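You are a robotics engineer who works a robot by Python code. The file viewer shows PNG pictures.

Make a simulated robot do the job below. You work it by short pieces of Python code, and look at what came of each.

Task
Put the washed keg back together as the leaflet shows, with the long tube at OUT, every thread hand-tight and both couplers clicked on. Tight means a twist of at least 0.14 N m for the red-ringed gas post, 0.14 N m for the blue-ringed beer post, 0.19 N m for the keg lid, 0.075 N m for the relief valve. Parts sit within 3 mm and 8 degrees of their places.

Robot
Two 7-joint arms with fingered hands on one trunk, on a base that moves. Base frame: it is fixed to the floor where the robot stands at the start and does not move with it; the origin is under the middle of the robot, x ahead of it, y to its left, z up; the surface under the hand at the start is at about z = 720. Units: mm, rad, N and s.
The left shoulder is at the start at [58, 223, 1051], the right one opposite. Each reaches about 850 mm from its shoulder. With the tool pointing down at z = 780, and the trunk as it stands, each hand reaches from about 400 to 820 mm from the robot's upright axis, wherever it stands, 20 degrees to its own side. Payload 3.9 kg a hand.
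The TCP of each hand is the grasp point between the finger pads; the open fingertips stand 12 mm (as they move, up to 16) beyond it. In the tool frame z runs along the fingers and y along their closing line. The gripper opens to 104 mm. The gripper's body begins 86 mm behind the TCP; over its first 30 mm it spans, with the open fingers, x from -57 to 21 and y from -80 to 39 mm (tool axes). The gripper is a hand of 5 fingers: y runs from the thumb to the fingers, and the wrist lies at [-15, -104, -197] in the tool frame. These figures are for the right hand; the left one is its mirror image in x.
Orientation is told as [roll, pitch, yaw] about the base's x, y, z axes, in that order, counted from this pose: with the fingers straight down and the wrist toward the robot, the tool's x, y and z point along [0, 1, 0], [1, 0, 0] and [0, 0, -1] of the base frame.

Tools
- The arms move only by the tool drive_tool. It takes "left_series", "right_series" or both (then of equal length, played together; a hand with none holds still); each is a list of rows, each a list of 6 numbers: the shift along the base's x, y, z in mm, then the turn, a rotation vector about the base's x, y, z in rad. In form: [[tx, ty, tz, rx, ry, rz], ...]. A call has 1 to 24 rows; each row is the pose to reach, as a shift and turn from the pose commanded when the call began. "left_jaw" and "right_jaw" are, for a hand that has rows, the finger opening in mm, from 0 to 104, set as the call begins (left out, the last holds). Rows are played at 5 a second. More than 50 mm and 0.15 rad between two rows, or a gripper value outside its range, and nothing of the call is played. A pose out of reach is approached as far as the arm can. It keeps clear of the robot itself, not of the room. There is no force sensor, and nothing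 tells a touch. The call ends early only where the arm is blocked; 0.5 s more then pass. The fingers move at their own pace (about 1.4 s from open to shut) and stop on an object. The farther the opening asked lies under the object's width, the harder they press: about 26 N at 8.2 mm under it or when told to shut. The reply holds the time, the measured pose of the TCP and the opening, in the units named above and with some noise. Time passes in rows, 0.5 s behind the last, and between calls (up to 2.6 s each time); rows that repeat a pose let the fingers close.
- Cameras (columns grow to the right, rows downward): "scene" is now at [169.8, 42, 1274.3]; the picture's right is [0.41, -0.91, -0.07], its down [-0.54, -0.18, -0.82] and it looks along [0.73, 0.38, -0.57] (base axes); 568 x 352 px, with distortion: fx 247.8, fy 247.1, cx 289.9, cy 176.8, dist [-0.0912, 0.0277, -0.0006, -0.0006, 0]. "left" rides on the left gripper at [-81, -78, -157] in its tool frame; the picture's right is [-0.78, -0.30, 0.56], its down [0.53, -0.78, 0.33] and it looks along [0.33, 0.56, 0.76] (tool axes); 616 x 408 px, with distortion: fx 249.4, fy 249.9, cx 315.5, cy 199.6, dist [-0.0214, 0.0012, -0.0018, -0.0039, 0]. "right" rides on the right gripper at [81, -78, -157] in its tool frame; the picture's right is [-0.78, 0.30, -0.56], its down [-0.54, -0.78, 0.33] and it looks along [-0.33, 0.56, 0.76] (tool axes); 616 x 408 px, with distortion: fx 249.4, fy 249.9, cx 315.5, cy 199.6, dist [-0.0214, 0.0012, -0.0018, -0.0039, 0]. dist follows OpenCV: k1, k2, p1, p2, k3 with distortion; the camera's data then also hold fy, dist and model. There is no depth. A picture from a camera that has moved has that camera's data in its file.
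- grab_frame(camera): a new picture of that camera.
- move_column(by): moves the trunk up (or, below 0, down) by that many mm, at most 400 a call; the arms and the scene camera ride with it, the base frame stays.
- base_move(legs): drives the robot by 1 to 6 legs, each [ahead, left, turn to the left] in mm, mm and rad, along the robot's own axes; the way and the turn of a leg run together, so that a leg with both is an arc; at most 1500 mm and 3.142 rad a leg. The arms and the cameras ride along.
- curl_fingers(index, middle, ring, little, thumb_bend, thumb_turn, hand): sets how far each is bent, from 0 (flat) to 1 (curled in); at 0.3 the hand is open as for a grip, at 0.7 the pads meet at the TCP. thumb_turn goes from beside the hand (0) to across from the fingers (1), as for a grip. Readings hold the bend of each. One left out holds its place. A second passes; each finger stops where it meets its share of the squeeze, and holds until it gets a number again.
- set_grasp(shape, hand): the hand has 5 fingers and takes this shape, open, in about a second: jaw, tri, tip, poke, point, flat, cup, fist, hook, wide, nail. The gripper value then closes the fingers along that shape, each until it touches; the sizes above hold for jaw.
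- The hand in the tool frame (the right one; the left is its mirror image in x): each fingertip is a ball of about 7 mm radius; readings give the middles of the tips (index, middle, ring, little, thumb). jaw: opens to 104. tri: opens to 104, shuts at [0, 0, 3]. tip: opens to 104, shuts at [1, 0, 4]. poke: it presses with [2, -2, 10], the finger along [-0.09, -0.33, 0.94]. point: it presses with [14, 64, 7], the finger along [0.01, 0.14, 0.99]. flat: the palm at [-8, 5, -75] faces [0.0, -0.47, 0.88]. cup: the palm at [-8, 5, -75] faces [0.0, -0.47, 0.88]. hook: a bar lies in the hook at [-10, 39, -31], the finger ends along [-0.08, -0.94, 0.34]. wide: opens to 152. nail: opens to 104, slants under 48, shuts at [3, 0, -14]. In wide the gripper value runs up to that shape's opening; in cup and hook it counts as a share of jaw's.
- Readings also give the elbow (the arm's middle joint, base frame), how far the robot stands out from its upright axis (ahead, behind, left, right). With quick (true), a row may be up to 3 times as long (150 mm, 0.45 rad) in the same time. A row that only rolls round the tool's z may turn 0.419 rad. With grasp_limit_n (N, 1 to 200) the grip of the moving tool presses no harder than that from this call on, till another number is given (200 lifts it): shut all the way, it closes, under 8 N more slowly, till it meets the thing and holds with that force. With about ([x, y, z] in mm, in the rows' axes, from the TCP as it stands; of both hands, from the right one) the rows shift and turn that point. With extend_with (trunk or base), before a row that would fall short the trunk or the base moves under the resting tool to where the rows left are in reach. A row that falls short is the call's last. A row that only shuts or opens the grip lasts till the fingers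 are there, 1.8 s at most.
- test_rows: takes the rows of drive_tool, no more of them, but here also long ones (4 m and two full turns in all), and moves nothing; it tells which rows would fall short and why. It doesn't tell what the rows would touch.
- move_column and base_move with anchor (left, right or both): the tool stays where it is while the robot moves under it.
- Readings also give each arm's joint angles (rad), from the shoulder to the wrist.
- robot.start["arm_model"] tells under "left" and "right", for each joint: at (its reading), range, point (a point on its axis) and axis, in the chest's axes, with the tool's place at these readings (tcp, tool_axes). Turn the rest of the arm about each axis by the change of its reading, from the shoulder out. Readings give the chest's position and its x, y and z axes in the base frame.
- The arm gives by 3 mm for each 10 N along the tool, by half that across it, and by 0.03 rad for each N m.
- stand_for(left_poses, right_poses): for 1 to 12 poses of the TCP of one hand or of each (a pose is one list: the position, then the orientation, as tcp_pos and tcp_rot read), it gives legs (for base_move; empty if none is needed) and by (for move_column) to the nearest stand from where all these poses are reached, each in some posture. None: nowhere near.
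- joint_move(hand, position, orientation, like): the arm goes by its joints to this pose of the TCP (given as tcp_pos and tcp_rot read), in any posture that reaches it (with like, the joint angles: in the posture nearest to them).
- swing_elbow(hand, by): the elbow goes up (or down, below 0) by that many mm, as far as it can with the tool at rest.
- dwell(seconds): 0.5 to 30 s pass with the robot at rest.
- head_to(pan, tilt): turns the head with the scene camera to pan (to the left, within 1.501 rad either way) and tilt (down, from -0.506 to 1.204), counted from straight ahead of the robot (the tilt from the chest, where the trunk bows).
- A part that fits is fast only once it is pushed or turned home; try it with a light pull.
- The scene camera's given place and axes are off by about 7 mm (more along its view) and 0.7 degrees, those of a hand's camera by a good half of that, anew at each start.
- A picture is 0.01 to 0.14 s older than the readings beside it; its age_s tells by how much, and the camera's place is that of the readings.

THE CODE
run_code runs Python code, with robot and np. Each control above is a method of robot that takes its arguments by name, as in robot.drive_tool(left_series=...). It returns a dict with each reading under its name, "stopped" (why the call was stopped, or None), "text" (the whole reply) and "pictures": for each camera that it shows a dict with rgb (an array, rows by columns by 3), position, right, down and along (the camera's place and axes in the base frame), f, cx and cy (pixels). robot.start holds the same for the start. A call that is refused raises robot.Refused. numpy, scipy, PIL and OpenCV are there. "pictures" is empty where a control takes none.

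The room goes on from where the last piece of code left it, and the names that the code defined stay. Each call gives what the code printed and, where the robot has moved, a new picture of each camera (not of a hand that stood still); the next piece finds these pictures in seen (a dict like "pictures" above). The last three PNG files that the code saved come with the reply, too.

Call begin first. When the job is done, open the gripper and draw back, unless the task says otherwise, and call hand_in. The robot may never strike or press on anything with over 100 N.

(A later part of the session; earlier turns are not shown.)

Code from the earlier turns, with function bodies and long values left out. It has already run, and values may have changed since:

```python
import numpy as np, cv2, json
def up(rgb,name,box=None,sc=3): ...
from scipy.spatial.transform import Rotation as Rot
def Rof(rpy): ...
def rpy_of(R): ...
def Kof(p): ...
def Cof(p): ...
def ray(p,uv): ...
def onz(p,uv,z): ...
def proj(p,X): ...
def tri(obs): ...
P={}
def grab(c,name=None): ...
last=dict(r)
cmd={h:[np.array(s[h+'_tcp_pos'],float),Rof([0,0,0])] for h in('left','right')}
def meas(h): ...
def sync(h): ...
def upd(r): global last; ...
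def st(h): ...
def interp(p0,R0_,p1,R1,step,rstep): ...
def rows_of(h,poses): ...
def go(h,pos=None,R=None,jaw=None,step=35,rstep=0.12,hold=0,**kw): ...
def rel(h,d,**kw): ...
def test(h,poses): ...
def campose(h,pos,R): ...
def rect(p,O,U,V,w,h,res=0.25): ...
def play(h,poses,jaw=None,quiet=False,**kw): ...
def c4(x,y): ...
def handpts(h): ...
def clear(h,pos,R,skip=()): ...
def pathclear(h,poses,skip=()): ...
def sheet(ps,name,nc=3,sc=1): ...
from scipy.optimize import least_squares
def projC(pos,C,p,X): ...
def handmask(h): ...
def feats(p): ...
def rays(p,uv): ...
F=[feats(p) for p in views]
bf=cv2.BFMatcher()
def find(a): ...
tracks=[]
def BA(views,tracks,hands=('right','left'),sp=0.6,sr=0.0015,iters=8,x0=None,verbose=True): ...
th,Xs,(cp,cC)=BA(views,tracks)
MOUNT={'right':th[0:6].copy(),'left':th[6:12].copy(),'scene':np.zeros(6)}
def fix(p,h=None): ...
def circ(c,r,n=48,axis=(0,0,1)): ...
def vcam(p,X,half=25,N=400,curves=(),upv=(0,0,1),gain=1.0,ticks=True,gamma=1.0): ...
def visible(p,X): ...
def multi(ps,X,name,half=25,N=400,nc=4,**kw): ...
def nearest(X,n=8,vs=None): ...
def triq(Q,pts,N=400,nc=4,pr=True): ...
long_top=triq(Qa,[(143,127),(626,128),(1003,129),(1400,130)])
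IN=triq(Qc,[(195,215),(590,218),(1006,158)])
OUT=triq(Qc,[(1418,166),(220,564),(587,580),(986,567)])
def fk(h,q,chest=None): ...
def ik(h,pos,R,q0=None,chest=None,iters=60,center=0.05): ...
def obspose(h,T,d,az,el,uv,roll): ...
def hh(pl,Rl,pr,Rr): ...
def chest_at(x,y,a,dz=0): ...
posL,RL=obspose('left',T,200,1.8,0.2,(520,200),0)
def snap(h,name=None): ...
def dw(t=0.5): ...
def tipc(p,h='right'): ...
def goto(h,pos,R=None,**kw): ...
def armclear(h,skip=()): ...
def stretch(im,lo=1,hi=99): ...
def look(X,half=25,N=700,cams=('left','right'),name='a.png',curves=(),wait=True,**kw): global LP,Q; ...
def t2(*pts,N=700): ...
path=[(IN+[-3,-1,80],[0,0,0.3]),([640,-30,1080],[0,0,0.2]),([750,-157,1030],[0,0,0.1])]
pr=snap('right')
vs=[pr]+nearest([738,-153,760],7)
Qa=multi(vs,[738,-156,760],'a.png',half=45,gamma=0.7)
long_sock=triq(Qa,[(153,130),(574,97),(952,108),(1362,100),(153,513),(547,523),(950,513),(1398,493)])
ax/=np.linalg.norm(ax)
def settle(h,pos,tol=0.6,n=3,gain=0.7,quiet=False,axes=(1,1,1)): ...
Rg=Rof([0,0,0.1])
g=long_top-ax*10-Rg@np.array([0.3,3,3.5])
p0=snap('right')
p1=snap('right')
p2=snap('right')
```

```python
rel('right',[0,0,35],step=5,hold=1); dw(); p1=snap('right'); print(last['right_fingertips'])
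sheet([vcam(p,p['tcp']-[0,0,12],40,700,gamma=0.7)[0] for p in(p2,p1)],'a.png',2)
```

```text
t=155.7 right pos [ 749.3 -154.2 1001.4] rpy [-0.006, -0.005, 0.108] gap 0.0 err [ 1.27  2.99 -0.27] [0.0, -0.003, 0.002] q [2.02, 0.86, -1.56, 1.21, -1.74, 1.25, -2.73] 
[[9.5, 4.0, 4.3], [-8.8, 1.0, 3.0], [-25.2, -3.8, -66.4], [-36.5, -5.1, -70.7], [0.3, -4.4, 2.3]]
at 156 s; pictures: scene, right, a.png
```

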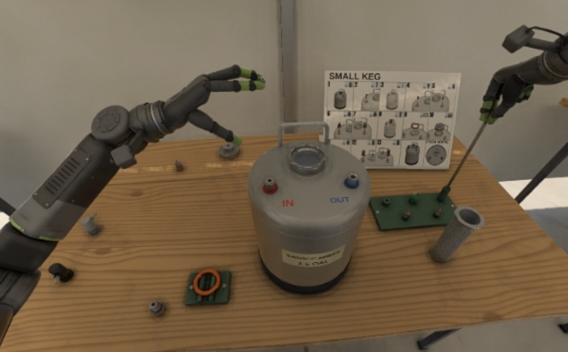

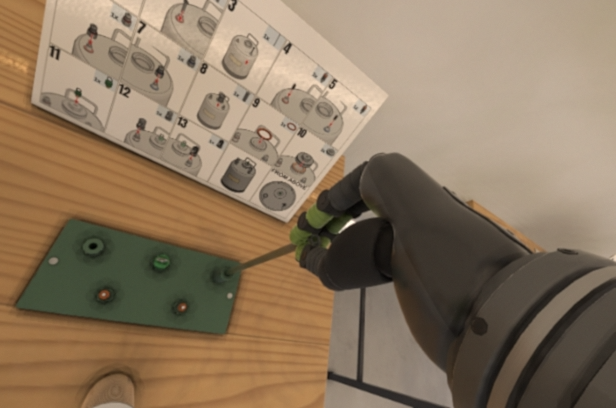

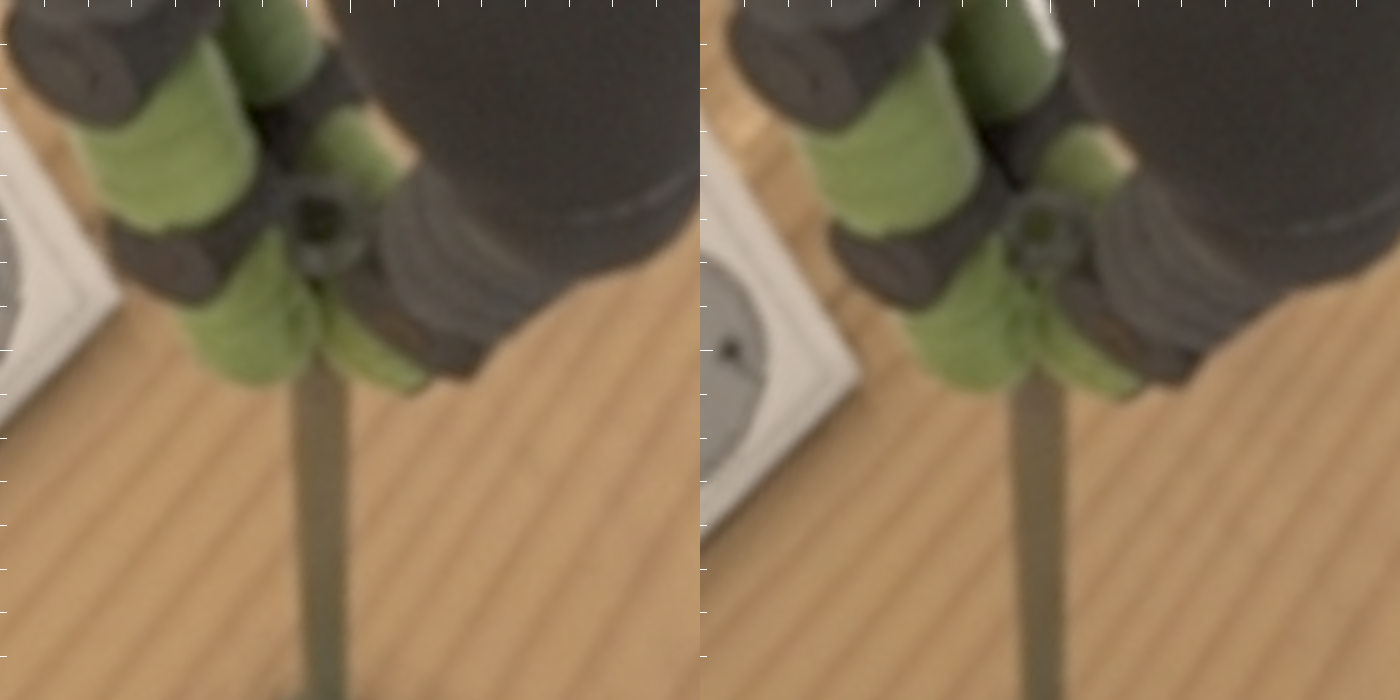

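```python
for i in range(3):
    dw(3); print(last['right_fingertips'])
pa=snap('right')
rel('right',[0,-1,30],step=5,hold=1); dw(); pb=snap('right'); print(last['right_fingertips'])
sheet([vcam(p,p['tcp']-[0,0,12],40,600,gamma=0.7)[0] for p in(pa,pb)]+[vcam(pb,long_sock,40,600,gamma=0.7)[0]],'a.png',3)
```

```text
[[9.5, 4.0, 4.3], [-8.8, 1.0, 3.0], [-25.2, -3.8, -66.4], [-36.5, -5.1, -70.7], [-1.6, -5.6, 2.2]]
[[9.5, 4.0, 4.3], [-8.8, 1.0, 3.0], [-25.2, -3.8, -66.4], [-36.5, -5.1, -70.7], [-1.6, -5.6, 2.2]]
[[8.9, 4.2, 5.1], [-9.3, -0.4, 3.4], [-25.9, -5.0, -64.2], [-37.4, -5.7, -70.2], [0.1, -3.9, 2.9]]
t=167.1 right pos [ 748.8 -157.6 1030.2] rpy [-0.003, -0.002, 0.107] gap 0.0 err [ 0.77  0.59 -1.47] [0.003, 0.0, 0.001] q [2.06, 0.84, -1.54, 1.16, -1.72, 1.3, -2.77] 
[[8.7, -1.0, 3.2], [-9.3, -0.4, 3.4], [-24.7, -4.6, -66.5], [-36.6, -3.9, -71.1], [0.2, -1.1, 0.9]]
at 168 s; pictures: scene, right, a.png
```

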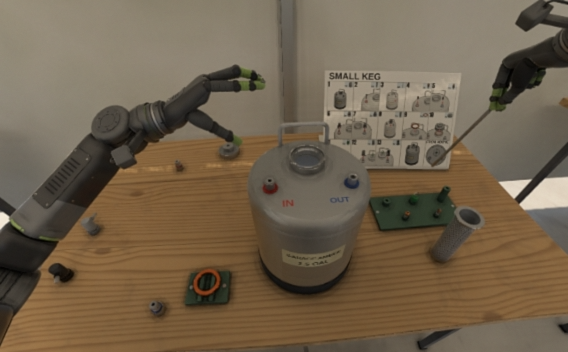

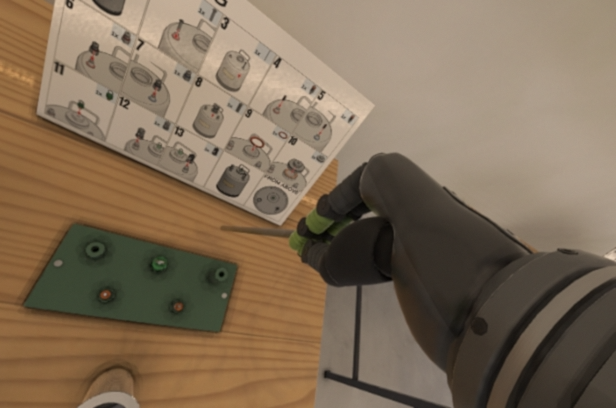

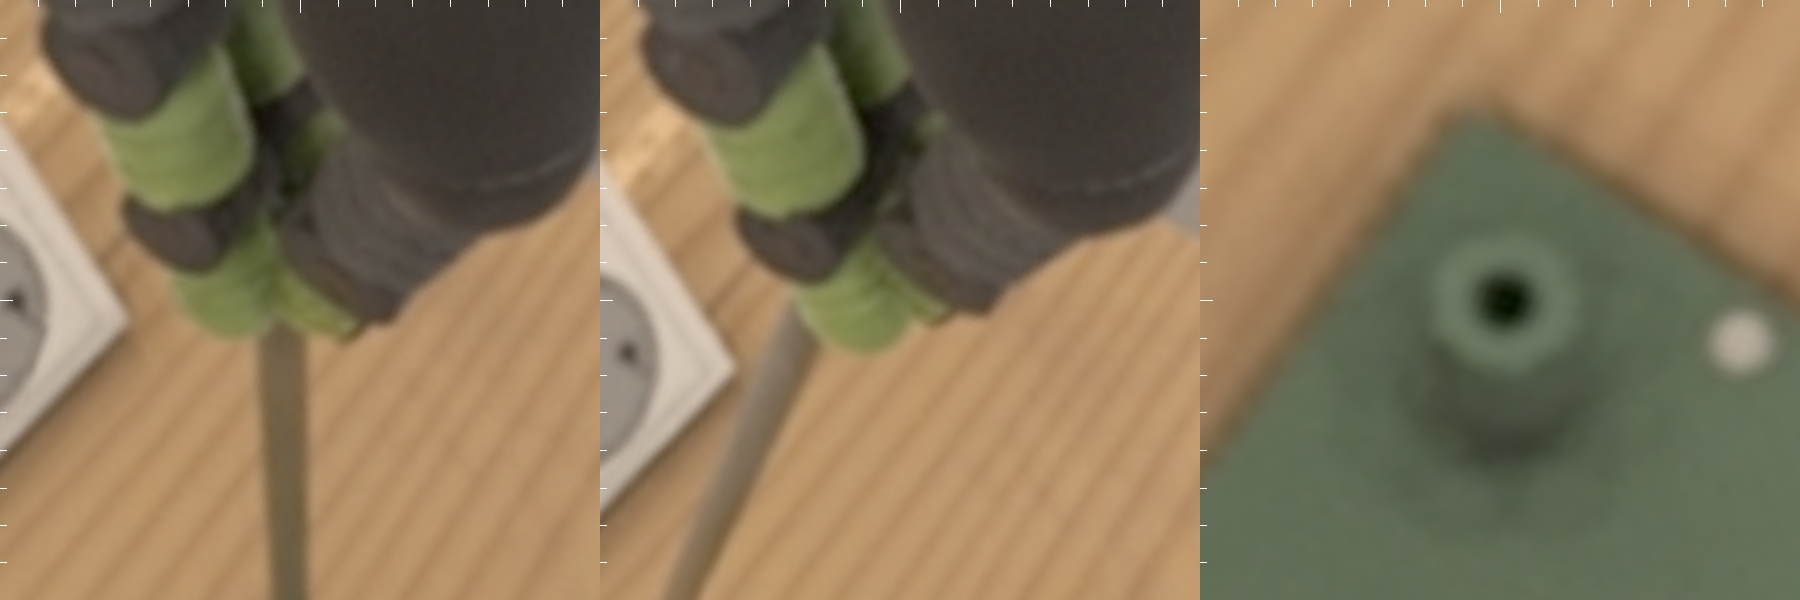

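```python
MAP=[];MD=[]
for (X,d),Xr in zip(tracks,Xs):
    for i,uv in d.items():
        k=np.argmin(np.linalg.norm(F[i][0]-uv,axis=1)); MAP.append(Xr); MD.append(F[i][1][k])
MAP=np.array(MAP);MD=np.array(MD)
def relocal(p,sp=8,sr=0.012,rad=8,verbose=True):
    uv,d=feats(p); pr_,z=projC(np.array(p['position']),Cof(p),p,MAP)
    ms=bf.match(d,MD); a=np.array([m.queryIdx for m in ms]);b=np.array([m.trainIdx for m in ms]);dd=np.array([m.distance for m in ms])
    ok=(np.linalg.norm(pr_[b]-uv[a],axis=1)<rad)&(z[b]>0)&(dd<260); X=MAP[b[ok]];u=uv[a[ok]];C0=Cof(p)
    def f(m): return np.r_[(projC(p['position']+C0.T@m[:3],Rot.from_rotvec(m[3:]).as_matrix().T@C0,p,X)[0]-u).ravel()/0.4,m[:3]/sp,m[3:]/sr]
    o=least_squares(f,np.zeros(6),loss='cauchy',x_scale=[1,1,1,.002,.002,.002]);m=o.x
    if verbose: print('relocal',ok.sum(),m[:3],m[3:]*1000,np.median(np.abs(o.fun[:-6]))*.4)
    q=dict(p);q['position']=p['position']+C0.T@m[:3];q['right'],q['down'],q['along']=Rot.from_rotvec(m[3:]).as_matrix().T@C0
    return q,m
ms=[]
for p in(P['s_scene'],P['h1'],P['h2'],P['h3'],P['h4'],seen['scene']):
    p=dict(p);p['hand']='scene';ms.append(relocal(p)[1])
MOUNT['scene']=np.median(ms,0);print(MOUNT['scene'])
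ps=snap('scene'); pr=snap('right')
tip=tri([(ps,(432,166)),(pr,(221,228))]);print(tip)
Q=multi([ps,pr],tip[0],'a.png',half=60,N=700,nc=2)
up(ps['rgb'],'b.png',(400,20,568,220),5)
```

```text
relocal 363 [ 4.58 -3.19  0.66] [-3.59 -5.08 -8.25] 0.18944013386146707
relocal 224 [2.42 0.32 2.42] [ 1.33 -2.26 -8.65] 0.17451339154501966
relocal 410 [ 4.11 -1.29  0.63] [-0.96 -4.37 -8.85] 0.15496591490341416
relocal 442 [ 5.15 -1.05  0.31] [-0.96 -5.96 -8.62] 0.15980277639067708
relocal 421 [ 4.94 -0.24  1.3 ] [-0.11 -5.41 -9.31] 0.15579852417729967
relocal 378 [ 5.06 -2.1   0.4 ] [-2.01 -5.77 -8.28] 0.14743662262250723
[ 4.76 -1.17  0.64 -0.   -0.01 -0.01]
(array([ 801.33, -113.35,  808.31]), array([0.31, 0.31]))
at 168 s; pictures: a.png, b.png
```

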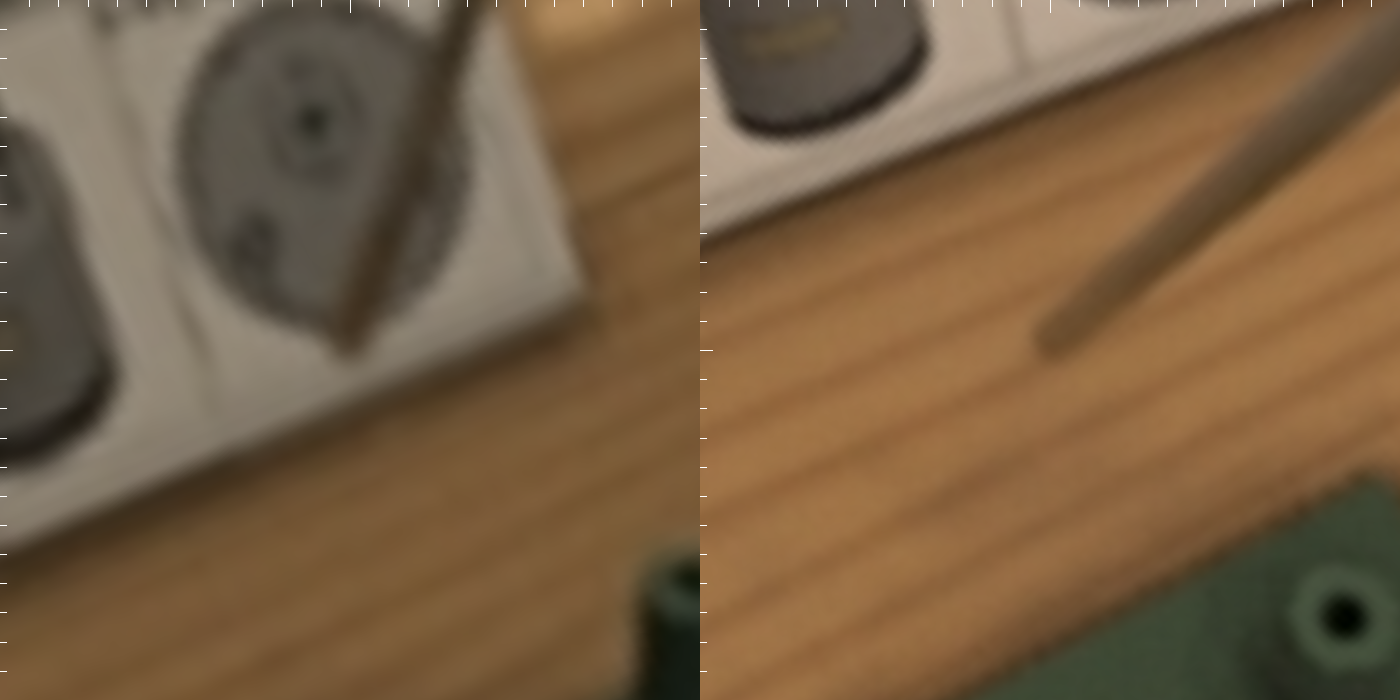

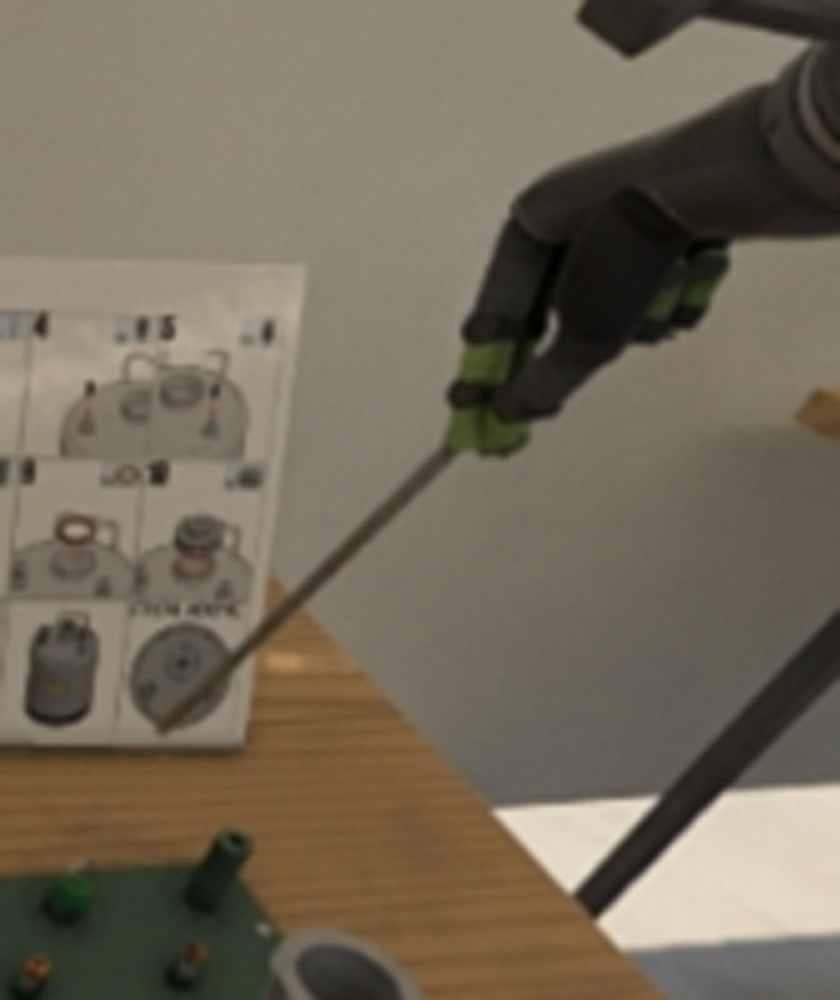

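```python
X0=tip[0];ims=[]
for i in range(3):
    dw(1.5); print(last['right_fingertips'][:2],last['right_fingertips'][4]); p=snap('right'); ims.append(vcam(p,X0,60,500)[0]); ims.append(vcam(p,p['tcp'],30,500,gamma=0.6)[0])
sheet(ims[0::2]+ims[1::2],'a.png',3)
```

```text
[[8.5, -1.4, 2.8], [-9.3, -0.4, 3.4]] [0.2, -1.1, 0.9]
[[8.5, -1.4, 2.8], [-9.3, -0.4, 3.4]] [0.2, -1.1, 0.9]
[[8.5, -1.4, 2.8], [-9.3, -0.4, 3.4]] [-0.2, -2.1, 0.8]
at 172 s; pictures: scene, a.png
```

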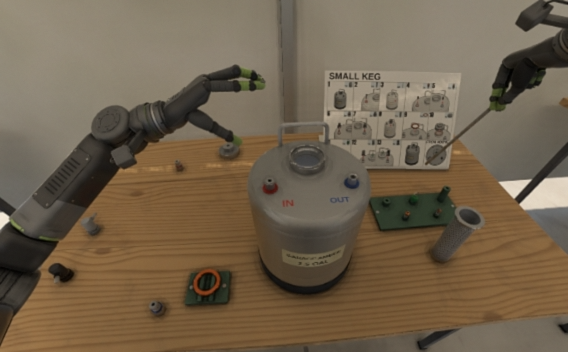

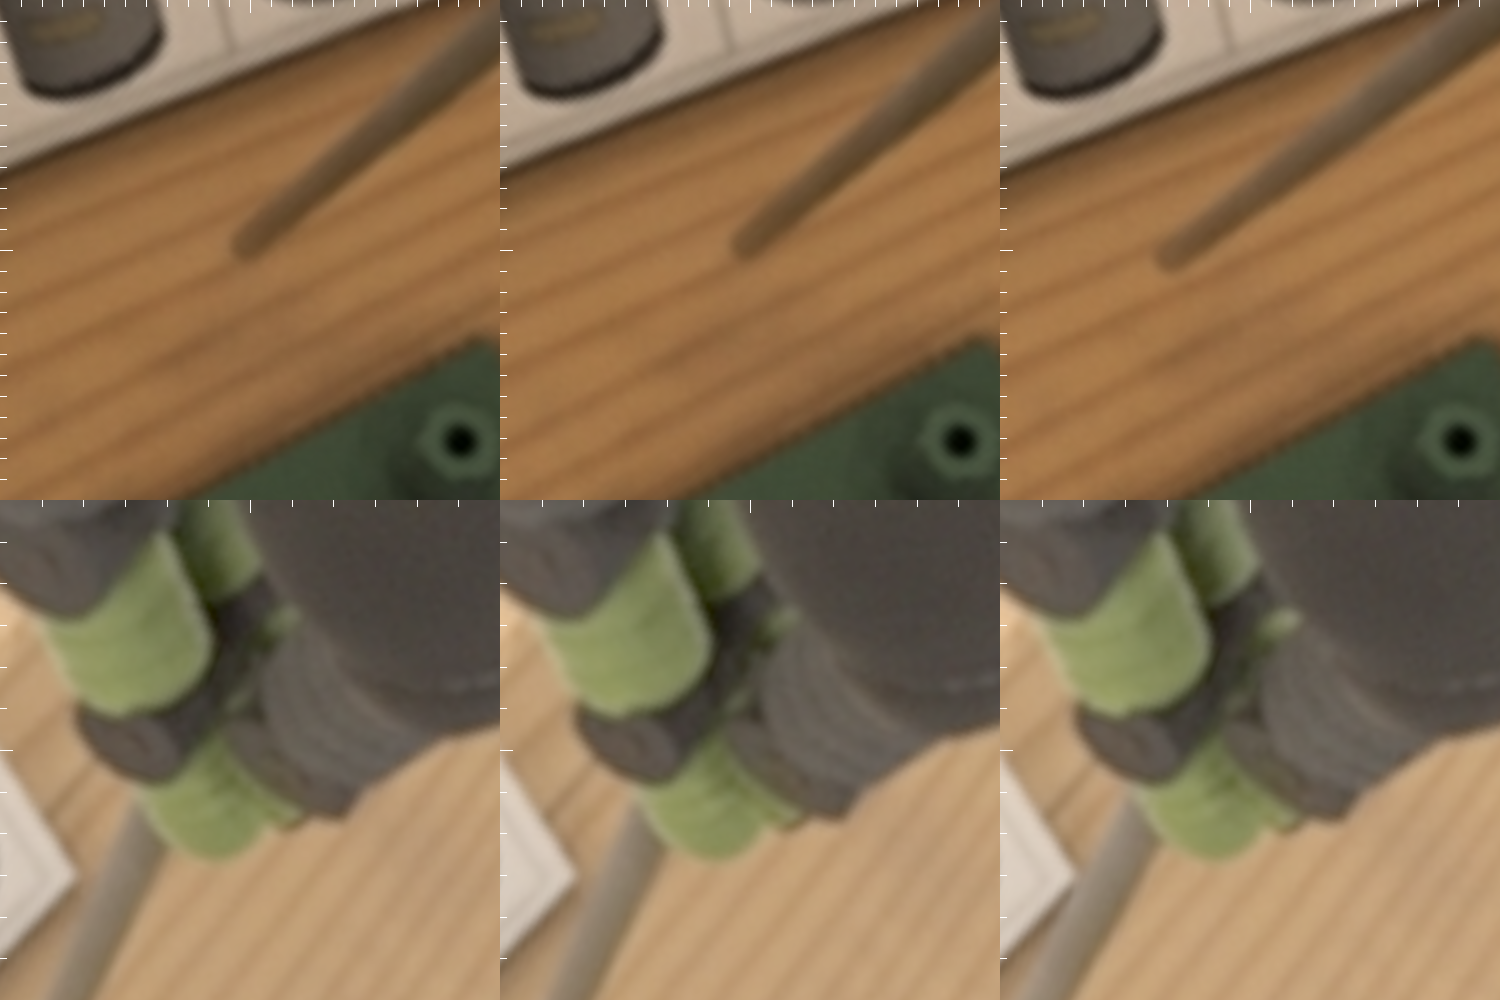

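```python
ps=snap('scene'); pr=snap('right')
def chest_now(dz=0): return np.array(last['chest position'])+[0,0,dz],np.array(last['chest axes']).T
T=OUT+[0,0,20]
for d in(190,230,270):
 for az in(1.9,2.2,2.5):
  for el in(0.25,):
   for uv in((520,200),(500,260)):
    for roll in(-0.3,0,0.3):
        pos,R=obspose('left',T,d,az,el,uv,roll);c=clear('left',pos,R)
        if c[0]<20: continue
        k=min(hh(pos,R,OUT+[0,0,z],Rof([0,0,0.6])) for z in(15,60,120,200))
        if k<20: continue
        q,e,mg,eb=ik('left',pos,R,iters=40,chest=chest_now(180))
        if e<3: print(d,az,el,uv,roll,pos,rpy_of(R),c,round(k),q,round(mg,2),eb)
Q=multi([ps,pr],X0,'a.png',half=60,N=700,nc=2)
```

```text
230 2.2 0.25 (520, 200) 0.3 [ 558.28  237.48 1087.1 ] [ 0.49 -1.07 -1.17] (20.6, 'handle1') 29 [ 0.49  0.54 -0.39  1.99  1.65 -0.4  -1.09] 0.53 [147.4  511.06 967.07]
230 2.5 0.25 (520, 200) 0.3 [ 520.6   247.25 1087.1 ] [ 0.49 -1.07 -0.87] (22.6, 'keg') 43 [ 1.07  1.   -1.41  2.27  2.21  0.69 -1.43] 0.24 [ 179.01  620.29 1115.03]
270 1.9 0.25 (500, 260) 0.3 [ 553.52  229.07 1116.63] [ 0.65 -1.15 -1.81] (32.7, 'handle1') 30 [ 0.66  0.19 -0.07  1.61  1.96 -1.23 -1.38] 0.59 [223.2  421.66 957.84]
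270 2.2 0.25 (520, 200) 0.3 [ 535.47  268.82 1097.  ] [ 0.49 -1.07 -1.17] (32.4, 'keg') 59 [ 0.39  0.54 -0.23  2.06  1.68 -0.52 -1.09] 0.46 [121.07 510.97 960.14]
270 2.2 0.25 (500, 260) 0 [ 531.04  255.24 1090.24] [-0.11 -1.2  -0.72] (22.5, 'keg') 57 [ 0.33  0.31 -0.09  1.98  1.77 -0.71 -1.05] 0.54 [121.34 444.17 927.34]
270 2.2 0.25 (500, 260) 0.3 [ 518.54  237.81 1116.63] [ 0.65 -1.15 -1.51] (50.2, 'keg') 40 [ 0.4   0.29 -0.08  2.    1.8  -0.85 -1.27] 0.52 [141.8  441.6  930.98]
270 2.5 0.25 (520, 200) 0.3 [ 489.55  270.45 1097.  ] [ 0.49 -1.07 -0.87] (32.4, 'keg') 76 [ 0.97  1.13 -1.32  2.38  2.17  0.65 -1.4 ] 0.14 [ 138.32  637.68 1126.33]
270 2.5 0.25 (500, 260) 0 [ 489.33  256.17 1090.24] [-0.11 -1.2  -0.42] (22.5, 'keg') 74 [ 0.53  0.98 -0.87  2.29  1.92  0.44 -1.05] 0.23 [ 106.87  609.19 1055.23]
270 2.5 0.25 (500, 260) 0.3 [ 482.53  235.82 1116.63] [ 0.65 -1.15 -1.21] (50.2, 'keg') 51 [ 0.71  1.02 -0.98  2.32  1.87  0.36 -1.19] 0.2 [ 128.82  619.79 1080.41]
at 172 s; pictures: a.png
```

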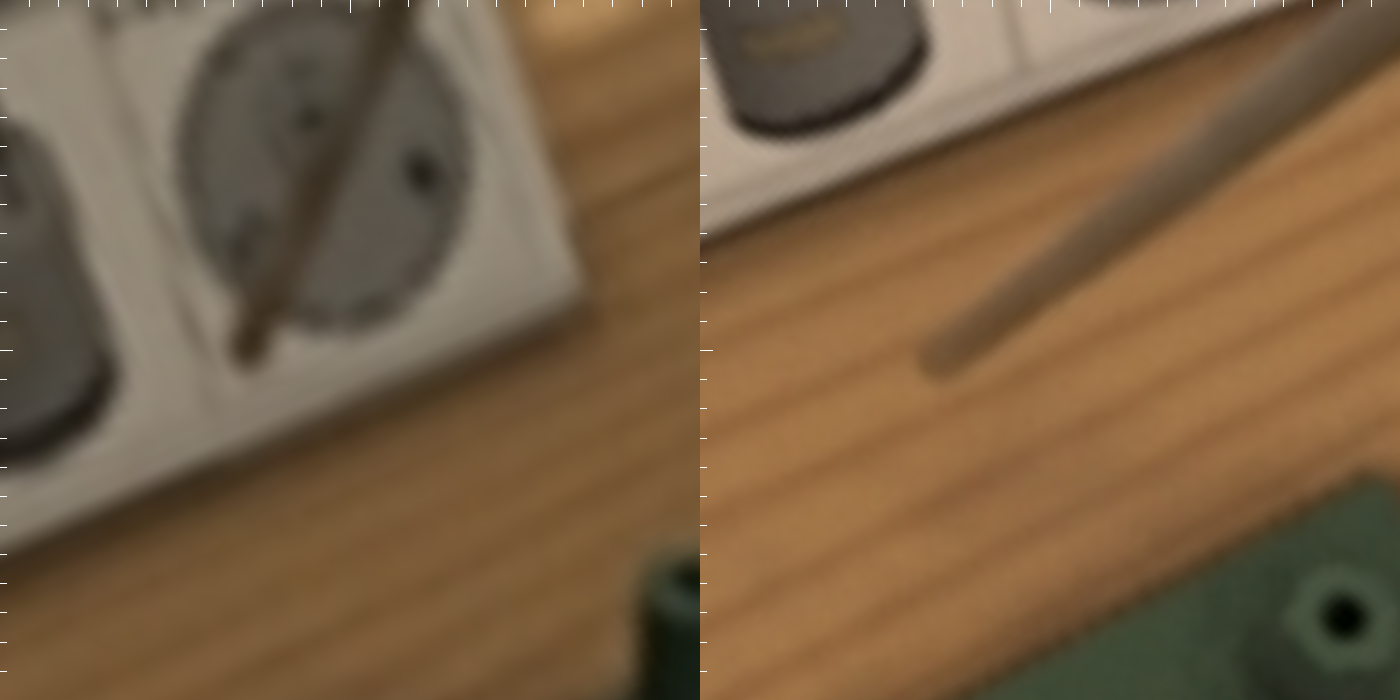

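```python
tipw=t2((247,355),(938,362))
tp,Rm=meas('right')
tipT=Rm.T@(tipw-tp); topT=np.array([0,4,-5.]); dT=(tipT-topT);print(tipT,np.linalg.norm(dT));dT/=np.linalg.norm(dT)
def upright(R,dT):
    d=R@dT; a=np.cross(d,[0,0,-1.]); return Rot.from_rotvec(a/np.linalg.norm(a)*np.arcsin(np.linalg.norm(a))).as_matrix()@R
for dz in(0,100,150,200):
  print(dz,'left',ik('left',posL,RL,chest=chest_now(dz))[:3])
  for yaw in(0.2,0.5,0.8):
    Ru=upright(Rof([0,0,yaw]),dT)
    print(dz,yaw,rpy_of(Ru),[(np.round(q,1),round(e),round(float(m),2)) for q,e,m,_ in [ik('right',OUT+[0,0,z]-Ru@tipT,Ru,chest=chest_now(dz)) for z in(25,-215)]])
```

```text
[800.96 -94.11 812.85] [0.1 0.1]
[ 57.93  57.98 216.89] 235.5952011290571
0 left (array([ 0.87,  0.37,  0.02,  1.65,  1.81, -1.18, -0.72]), np.float64(3.005893212056884e-13), np.float64(0.7726718668446144))
0 0.2 [-0.26  0.23  0.17] [(array([ 2.7,  0.1, -1.7,  1. , -1.2,  1.9, -2.4]), 0, 0.08), (array([ 2.3,  0.3, -1.8,  1.8, -1.5,  1.6, -1.9]), 0, 0.4)]
0 0.5 [-0.26  0.23  0.47] [(array([ 2.6,  0.2, -1.6,  1.1, -1.3,  1.9, -2.7]), 0, 0.14), (array([ 2.3,  0.4, -1.7,  1.8, -1.5,  1.5, -2.2]), 0, 0.47)]
0 0.8 [-0.26  0.23  0.77] [(array([ 2.6,  0.3, -1.4,  1.1, -1.3,  1.8, -2.9]), 0, 0.1), (array([ 2.2,  0.5, -1.6,  1.9, -1.5,  1.5, -2.5]), 0, 0.52)]
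100 left (array([ 0.68,  0.31,  0.05,  1.58,  1.85, -1.22, -0.98]), np.float64(4.4872551895267776e-13), np.float64(0.714276177386258))
100 0.2 [-0.26  0.23  0.17] [(array([ 2.6,  0.3, -1.7,  1.4, -1.3,  1.8, -2.2]), 0, 0.22), (array([ 2.2,  0.3, -1.8,  1.9, -1.7,  1.5, -1.8]), 0, 0.49)]
100 0.5 [-0.26  0.23  0.47] [(array([ 2.5,  0.3, -1.6,  1.5, -1.3,  1.7, -2.4]), 0, 0.28), (array([ 2.1,  0.4, -1.8,  2. , -1.7,  1.4, -2. ]), 0, 0.56)]
100 0.8 [-0.26  0.23  0.77] [(array([ 2.4,  0.4, -1.5,  1.5, -1.4,  1.7, -2.7]), 0, 0.31), (array([ 2.1,  0.5, -1.7,  2. , -1.8,  1.3, -2.3]), 0, 0.52)]
150 left (array([ 0.62,  0.28,  0.06,  1.51,  1.87, -1.25, -1.12]), np.float64(3.8045596140858453e-13), np.float64(0.6847791416285163))
150 0.2 [-0.26  0.23  0.17] [(array([ 2.5,  0.3, -1.7,  1.6, -1.3,  1.7, -2.1]), 0, 0.29), (array([ 2.1,  0.3, -1.9,  1.9, -1.8,  1.5, -1.7]), 0, 0.53)]
150 0.5 [-0.26  0.23  0.47] [(array([ 2.4,  0.4, -1.6,  1.6, -1.4,  1.7, -2.3]), 0, 0.35), (array([ 2. ,  0.4, -1.8,  2. , -1.9,  1.4, -2. ]), 0, 0.54)]
150 0.8 [-0.26  0.23  0.77] [(array([ 2.3,  0.4, -1.5,  1.7, -1.4,  1.6, -2.6]), 0, 0.39), (array([ 2. ,  0.5, -1.8,  2. , -1.9,  1.3, -2.3]), 0, 0.5)]
200 left (array([ 0.58,  0.25,  0.07,  1.41,  1.89, -1.29, -1.26]), np.float64(3.2578663689260063e-13), np.float64(0.6561544480150115))
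200 0.2 [-0.26  0.23  0.17] [(array([ 2.4,  0.3, -1.7,  1.7, -1.4,  1.7, -2. ]), 0, 0.35), (array([ 2. ,  0.3, -1.9,  1.9, -1.9,  1.5, -1.7]), 0, 0.55)]
200 0.5 [-0.26  0.23  0.47] [(array([ 2.4,  0.4, -1.6,  1.8, -1.5,  1.6, -2.3]), 0, 0.42), (array([ 1.9,  0.4, -1.9,  2. , -2. ,  1.4, -1.9]), 0, 0.54)]
200 0.8 [-0.26  0.23  0.77] [(array([ 2.3,  0.5, -1.6,  1.8, -1.5,  1.5, -2.5]), 0, 0.47), (array([ 1.9,  0.5, -1.9,  2. , -2. ,  1.2, -2.2]), 0, 0.5)]
at 172 s; pictures: none, as the robot has not moved
```

```python
r=upd(robot.move_column(by=130,anchor='left')); print(r['stopped'],last['trunk travel left (down, up)']); sync('left');sync('right');st('left');st('right')
Ru=upright(Rof([0,0,0.55]),dT)
Rmid=upright(Rof([0,0,0.25]),dT)
path=[(np.array([640,-50,1010])-Rmid@tipT,Rmid),(OUT+[0,0,35]-Ru@tipT,Ru)]
test('right',path)
ps_=[];a=cmd['right']
for p_,R_ in path: ps_+=interp(a[0],a[1],p_,R_,22,0.06); a=(p_,R_)
play('right',ps_+[ps_[-1]]*2)
look(OUT+[0,0,25],half=50,N=600,cams=('left','right','scene'),curves=[circ(OUT,7.5,24)]); print(last['right_fingertips'])
```

```text
None [-307.0, 84.0]
t=174.8 left pos [ 575.   317.8 1036.4] rpy [-0.155, -1.096, -0.93] gap 103.4 err [0. 0. 0.] [0.0, 0.0, 0.0] q [0.73, 0.67, -0.58, 1.35, 2.54, -0.9, -1.45] 
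t=174.8 right pos [ 749.9 -156.9 1159.7] rpy [-0.001, 0.0, 0.105] gap 0.0 err [0. 0. 0.] [0.0, 0.0, 0.0] q [1.82, 0.7, -1.39, 0.92, -1.8, 1.3, -2.89] 
every row is in reach
right fingertips at the last pose, as now bent (base frame): [[497.0, 119.0, 1253.0], [507.0, 105.0, 1257.0], [517.0, 113.0, 1327.0], [523.0, 105.0, 1335.0], [501.0, 112.0, 1257.0]]
t=179.7 right pos [ 503.5  114.  1258.1] rpy [-0.255, 0.23, 0.521] gap 0.0 err [ 0.09 -0.12  1.35] [0.001, -0.001, 0.001] q [2.16, 0.34, -1.45, 1.46, -1.52, 1.76, -2.51] 
[[8.5, -1.4, 2.8], [-9.3, -1.0, 3.1], [-24.7, -4.6, -66.5], [-36.6, -3.9, -71.1], [-0.7, -1.8, 1.2]]
at 180 s; pictures: scene, right, a.png
```

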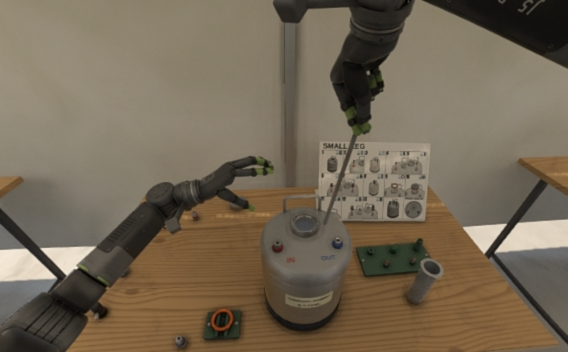

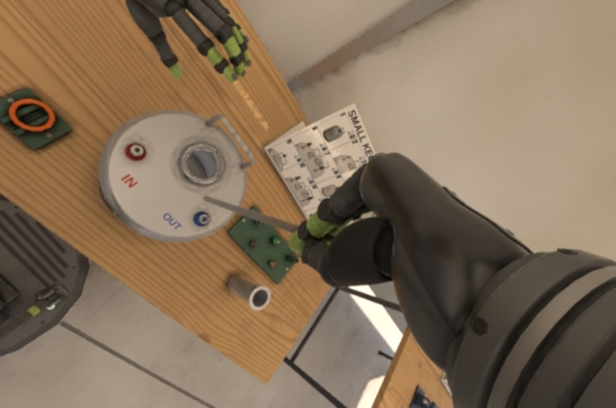

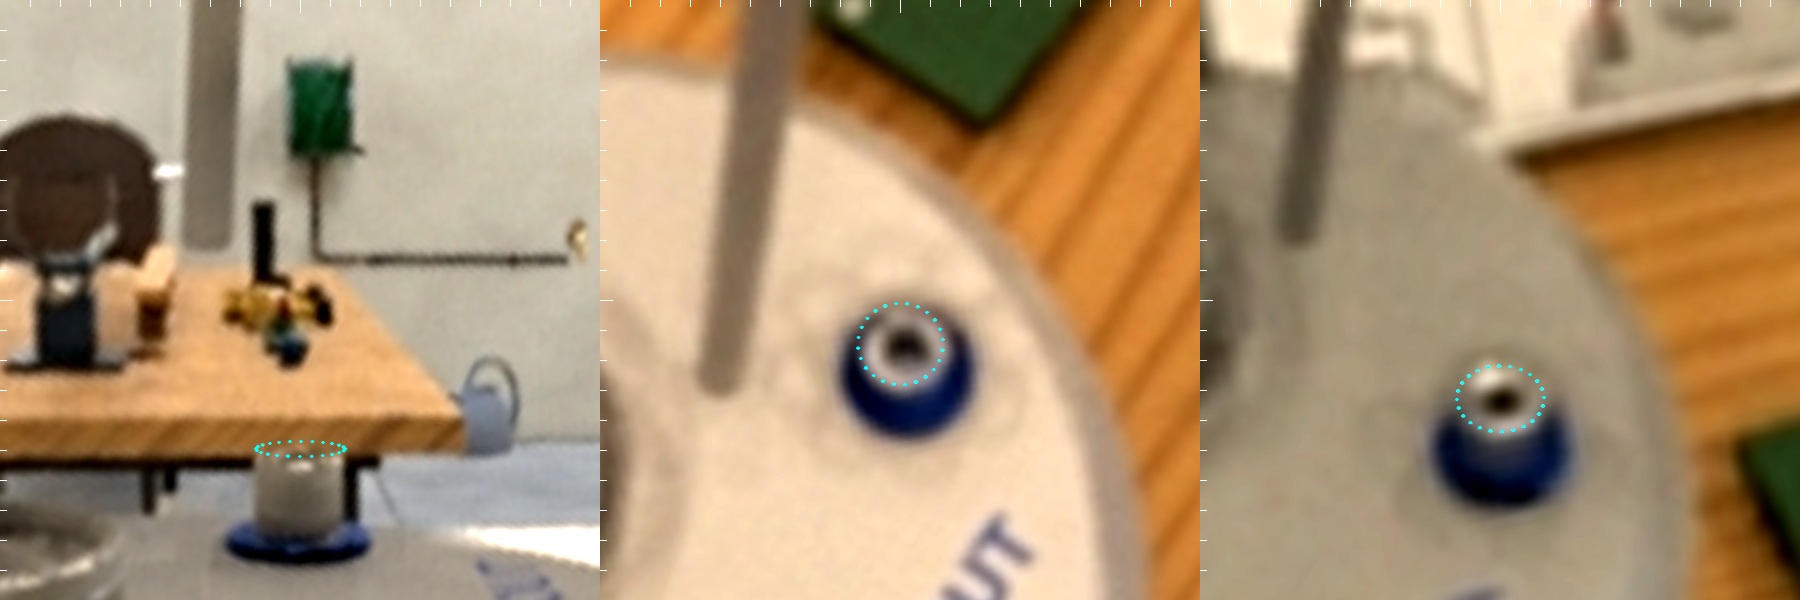

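```python
tipw=t2((208,246),(719,381),(1297,233),N=600); port=t2((299,451),(905,346),(1502,400),N=600)
tp,Rm=meas('right')
tipT=Rm.T@(tipw-tp); dT=(tipT-topT);print(tipT,np.linalg.norm(dT));dT/=np.linalg.norm(dT)
Ru=upright(Rm,dT);print(rpy_of(Ru))
tg=port+[0,0,14]-Ru@tipT
test('right',[(tg,Ru),(tg-[0,0,225],Ru)])
goto('right',tg,Ru,step=12,rstep=0.03,hold=2)
look(OUT+[0,0,10],half=30,N=600,cams=('left','right','scene'),curves=[circ(OUT,7.5,24)]); print(last['right_fingertips'])
```

```text
[ 511.43  151.22 1026.34] [0.61 1.23 1.01]
[506.91 117.32 989.42] [0.47 0.59 0.14]
[ 82.78  77.5  205.55] 237.8774491493499
[-0.37  0.31  0.49]
every row is in reach
right fingertips at the last pose, as now bent (base frame): [[497.0, 117.0, 1009.0], [506.0, 104.0, 1015.0], [518.0, 122.0, 1082.0], [524.0, 115.0, 1091.0], [501.0, 111.0, 1014.0]]
t=181.6 right pos [ 503.4  111.6 1237.3] rpy [-0.373, 0.311, 0.489] gap 0.0 err [ 0.35 -1.66  0.44] [0.004, -0.003, 0.001] q [2.19, 0.28, -1.57, 1.44, -1.5, 1.78, -2.54] 
[[8.5, -1.4, 2.8], [-9.3, -1.0, 3.1], [-24.7, -4.6, -66.5], [-36.6, -3.9, -71.1], [-0.7, -1.8, 1.2]]
at 182 s; pictures: scene, right, a.png
```

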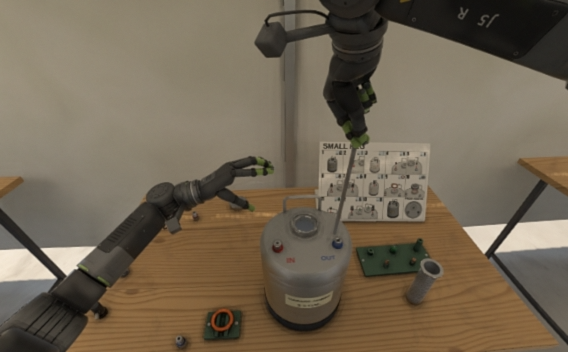

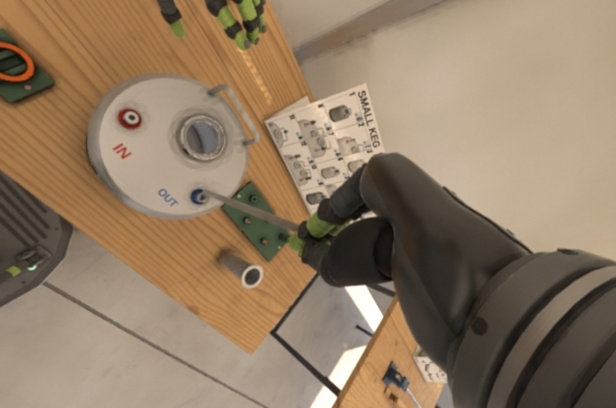

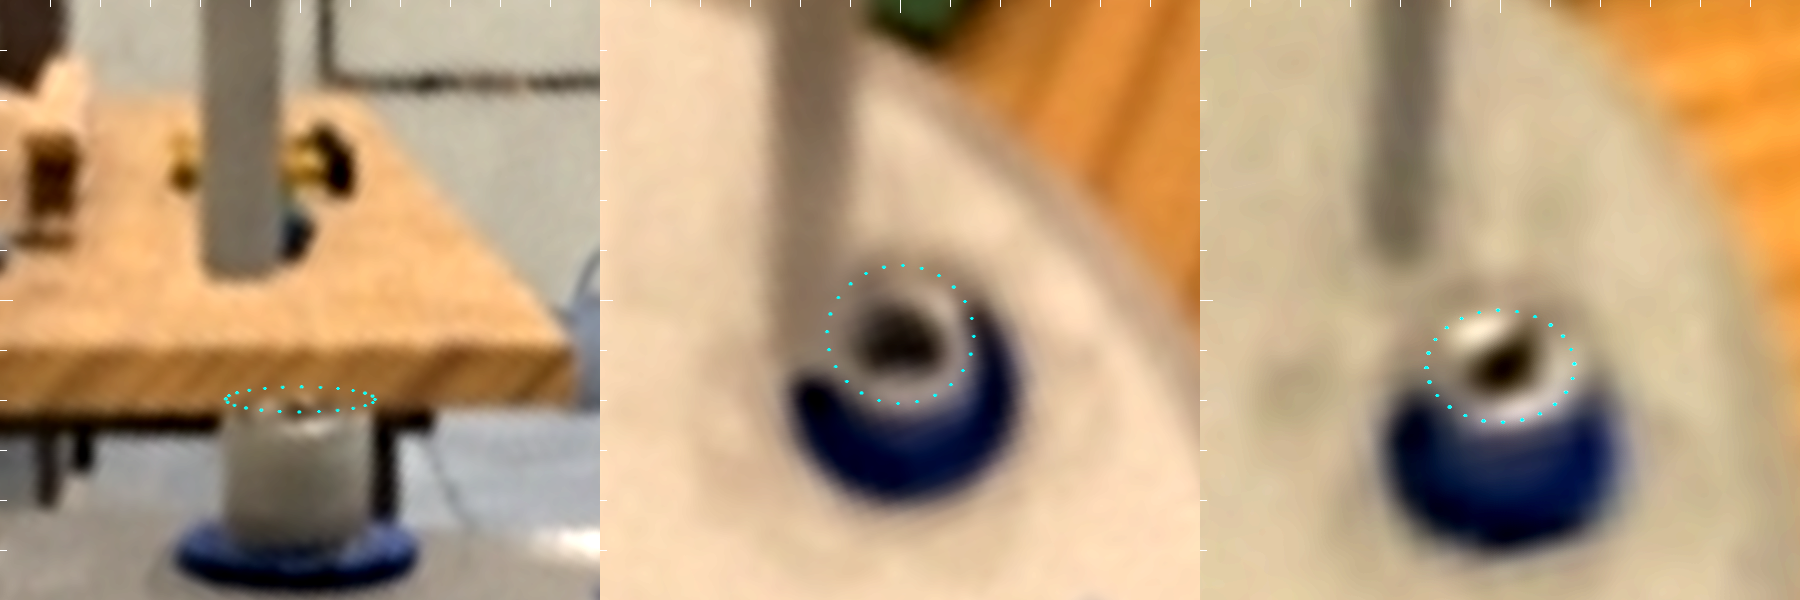

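```python
tipw=t2((241,275),(805,345),(1400,243),N=600); port=t2((297,405),(901,340),(1502,367),N=600)
d=port+[0,0,6]-tipw;print(d)
rel('right',d,step=3,hold=2)
look(OUT+[0,0,6],half=22,N=600,cams=('left','right','scene')); print(last['right_fingertips'])
```

```text
[ 509.97  128.17 1004.06] [0.38 1.1  1.24]
[507.15 117.74 989.3 ] [0.26 0.47 0.33]
[ -2.82 -10.43  -8.76]
t=183.6 right pos [ 500.6  102.1 1227.7] rpy [-0.372, 0.309, 0.489] gap 0.0 err [ 0.37 -0.73 -0.41] [0.005, -0.004, 0.0] q [2.18, 0.32, -1.57, 1.5, -1.5, 1.77, -2.52] 
[[8.5, -1.4, 2.8], [-9.3, -1.0, 3.1], [-24.7, -4.6, -66.5], [-36.6, -3.9, -71.1], [-0.7, -1.8, 1.2]]
at 184 s; pictures: scene, right, a.png
```

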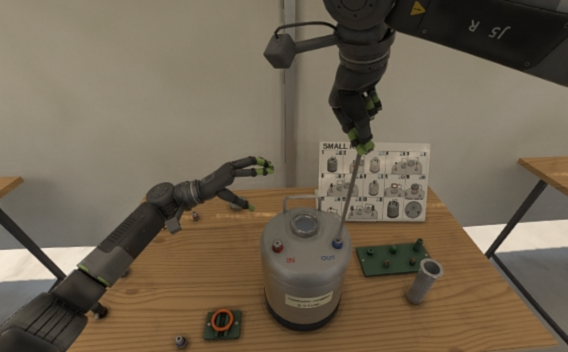

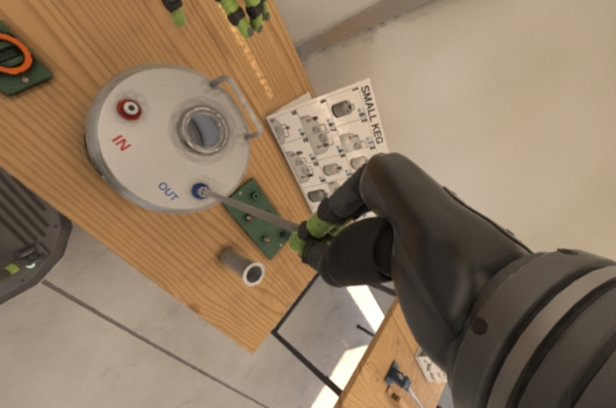

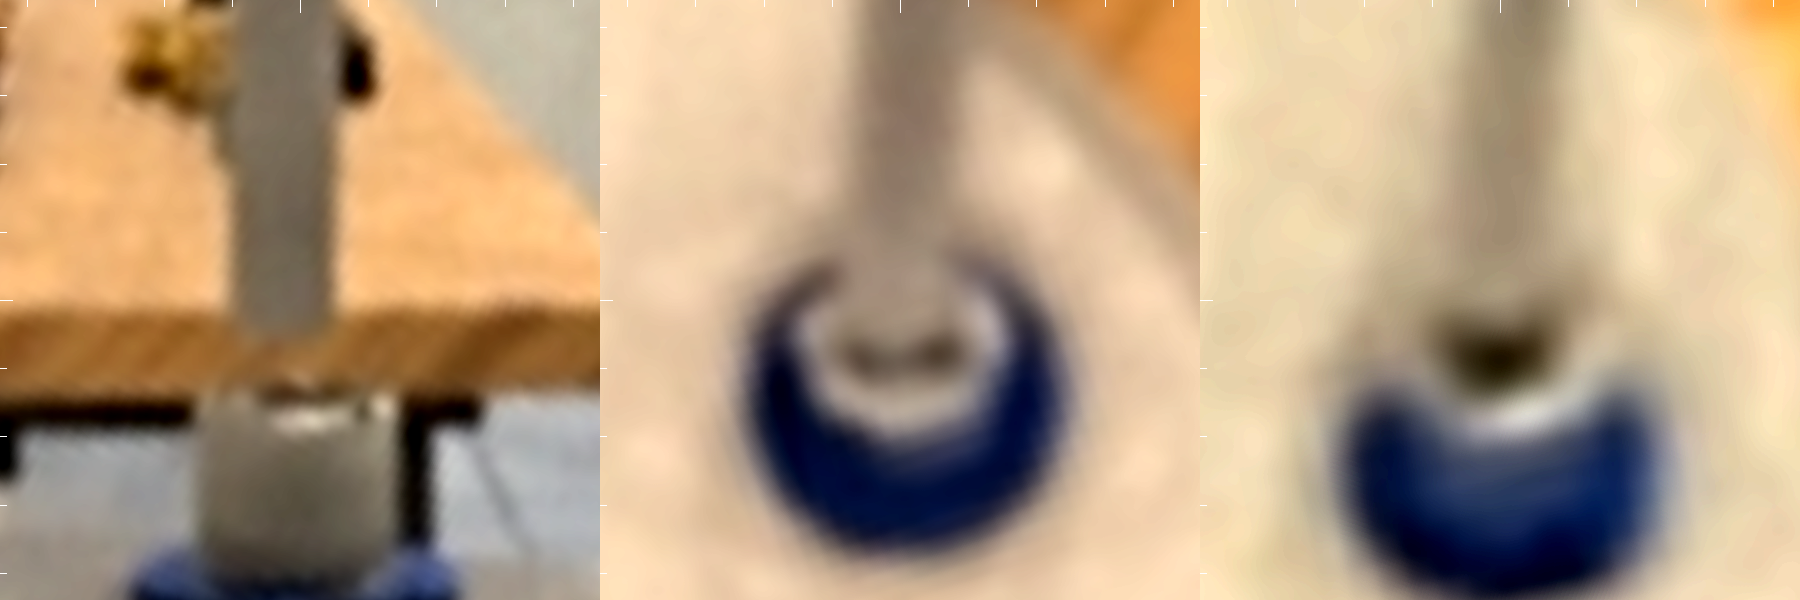

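```python
p0,Rr=cmd['right']
play('right',[(p0+[-1.0,-0.3,z],Rr) for z in(-1,-2,-4,-6,-8,-10,-12,-12)])
look(OUT+[0,0,6],half=22,N=600,cams=('left','right','scene')); print(last['right_fingertips'])
```

```text
t=185.9 right pos [ 498.5  101.4 1217.8] rpy [-0.372, 0.309, 0.489] gap 0.0 err [-0.73 -1.13  1.69] [0.005, -0.004, 0.0] q [2.17, 0.33, -1.58, 1.54, -1.51, 1.76, -2.49] 
[[8.5, -1.4, 2.8], [-9.3, -1.0, 3.1], [-24.7, -4.6, -66.5], [-36.6, -3.9, -71.1], [-0.7, -1.8, 1.2]]
at 186 s; pictures: scene, right, a.png
```

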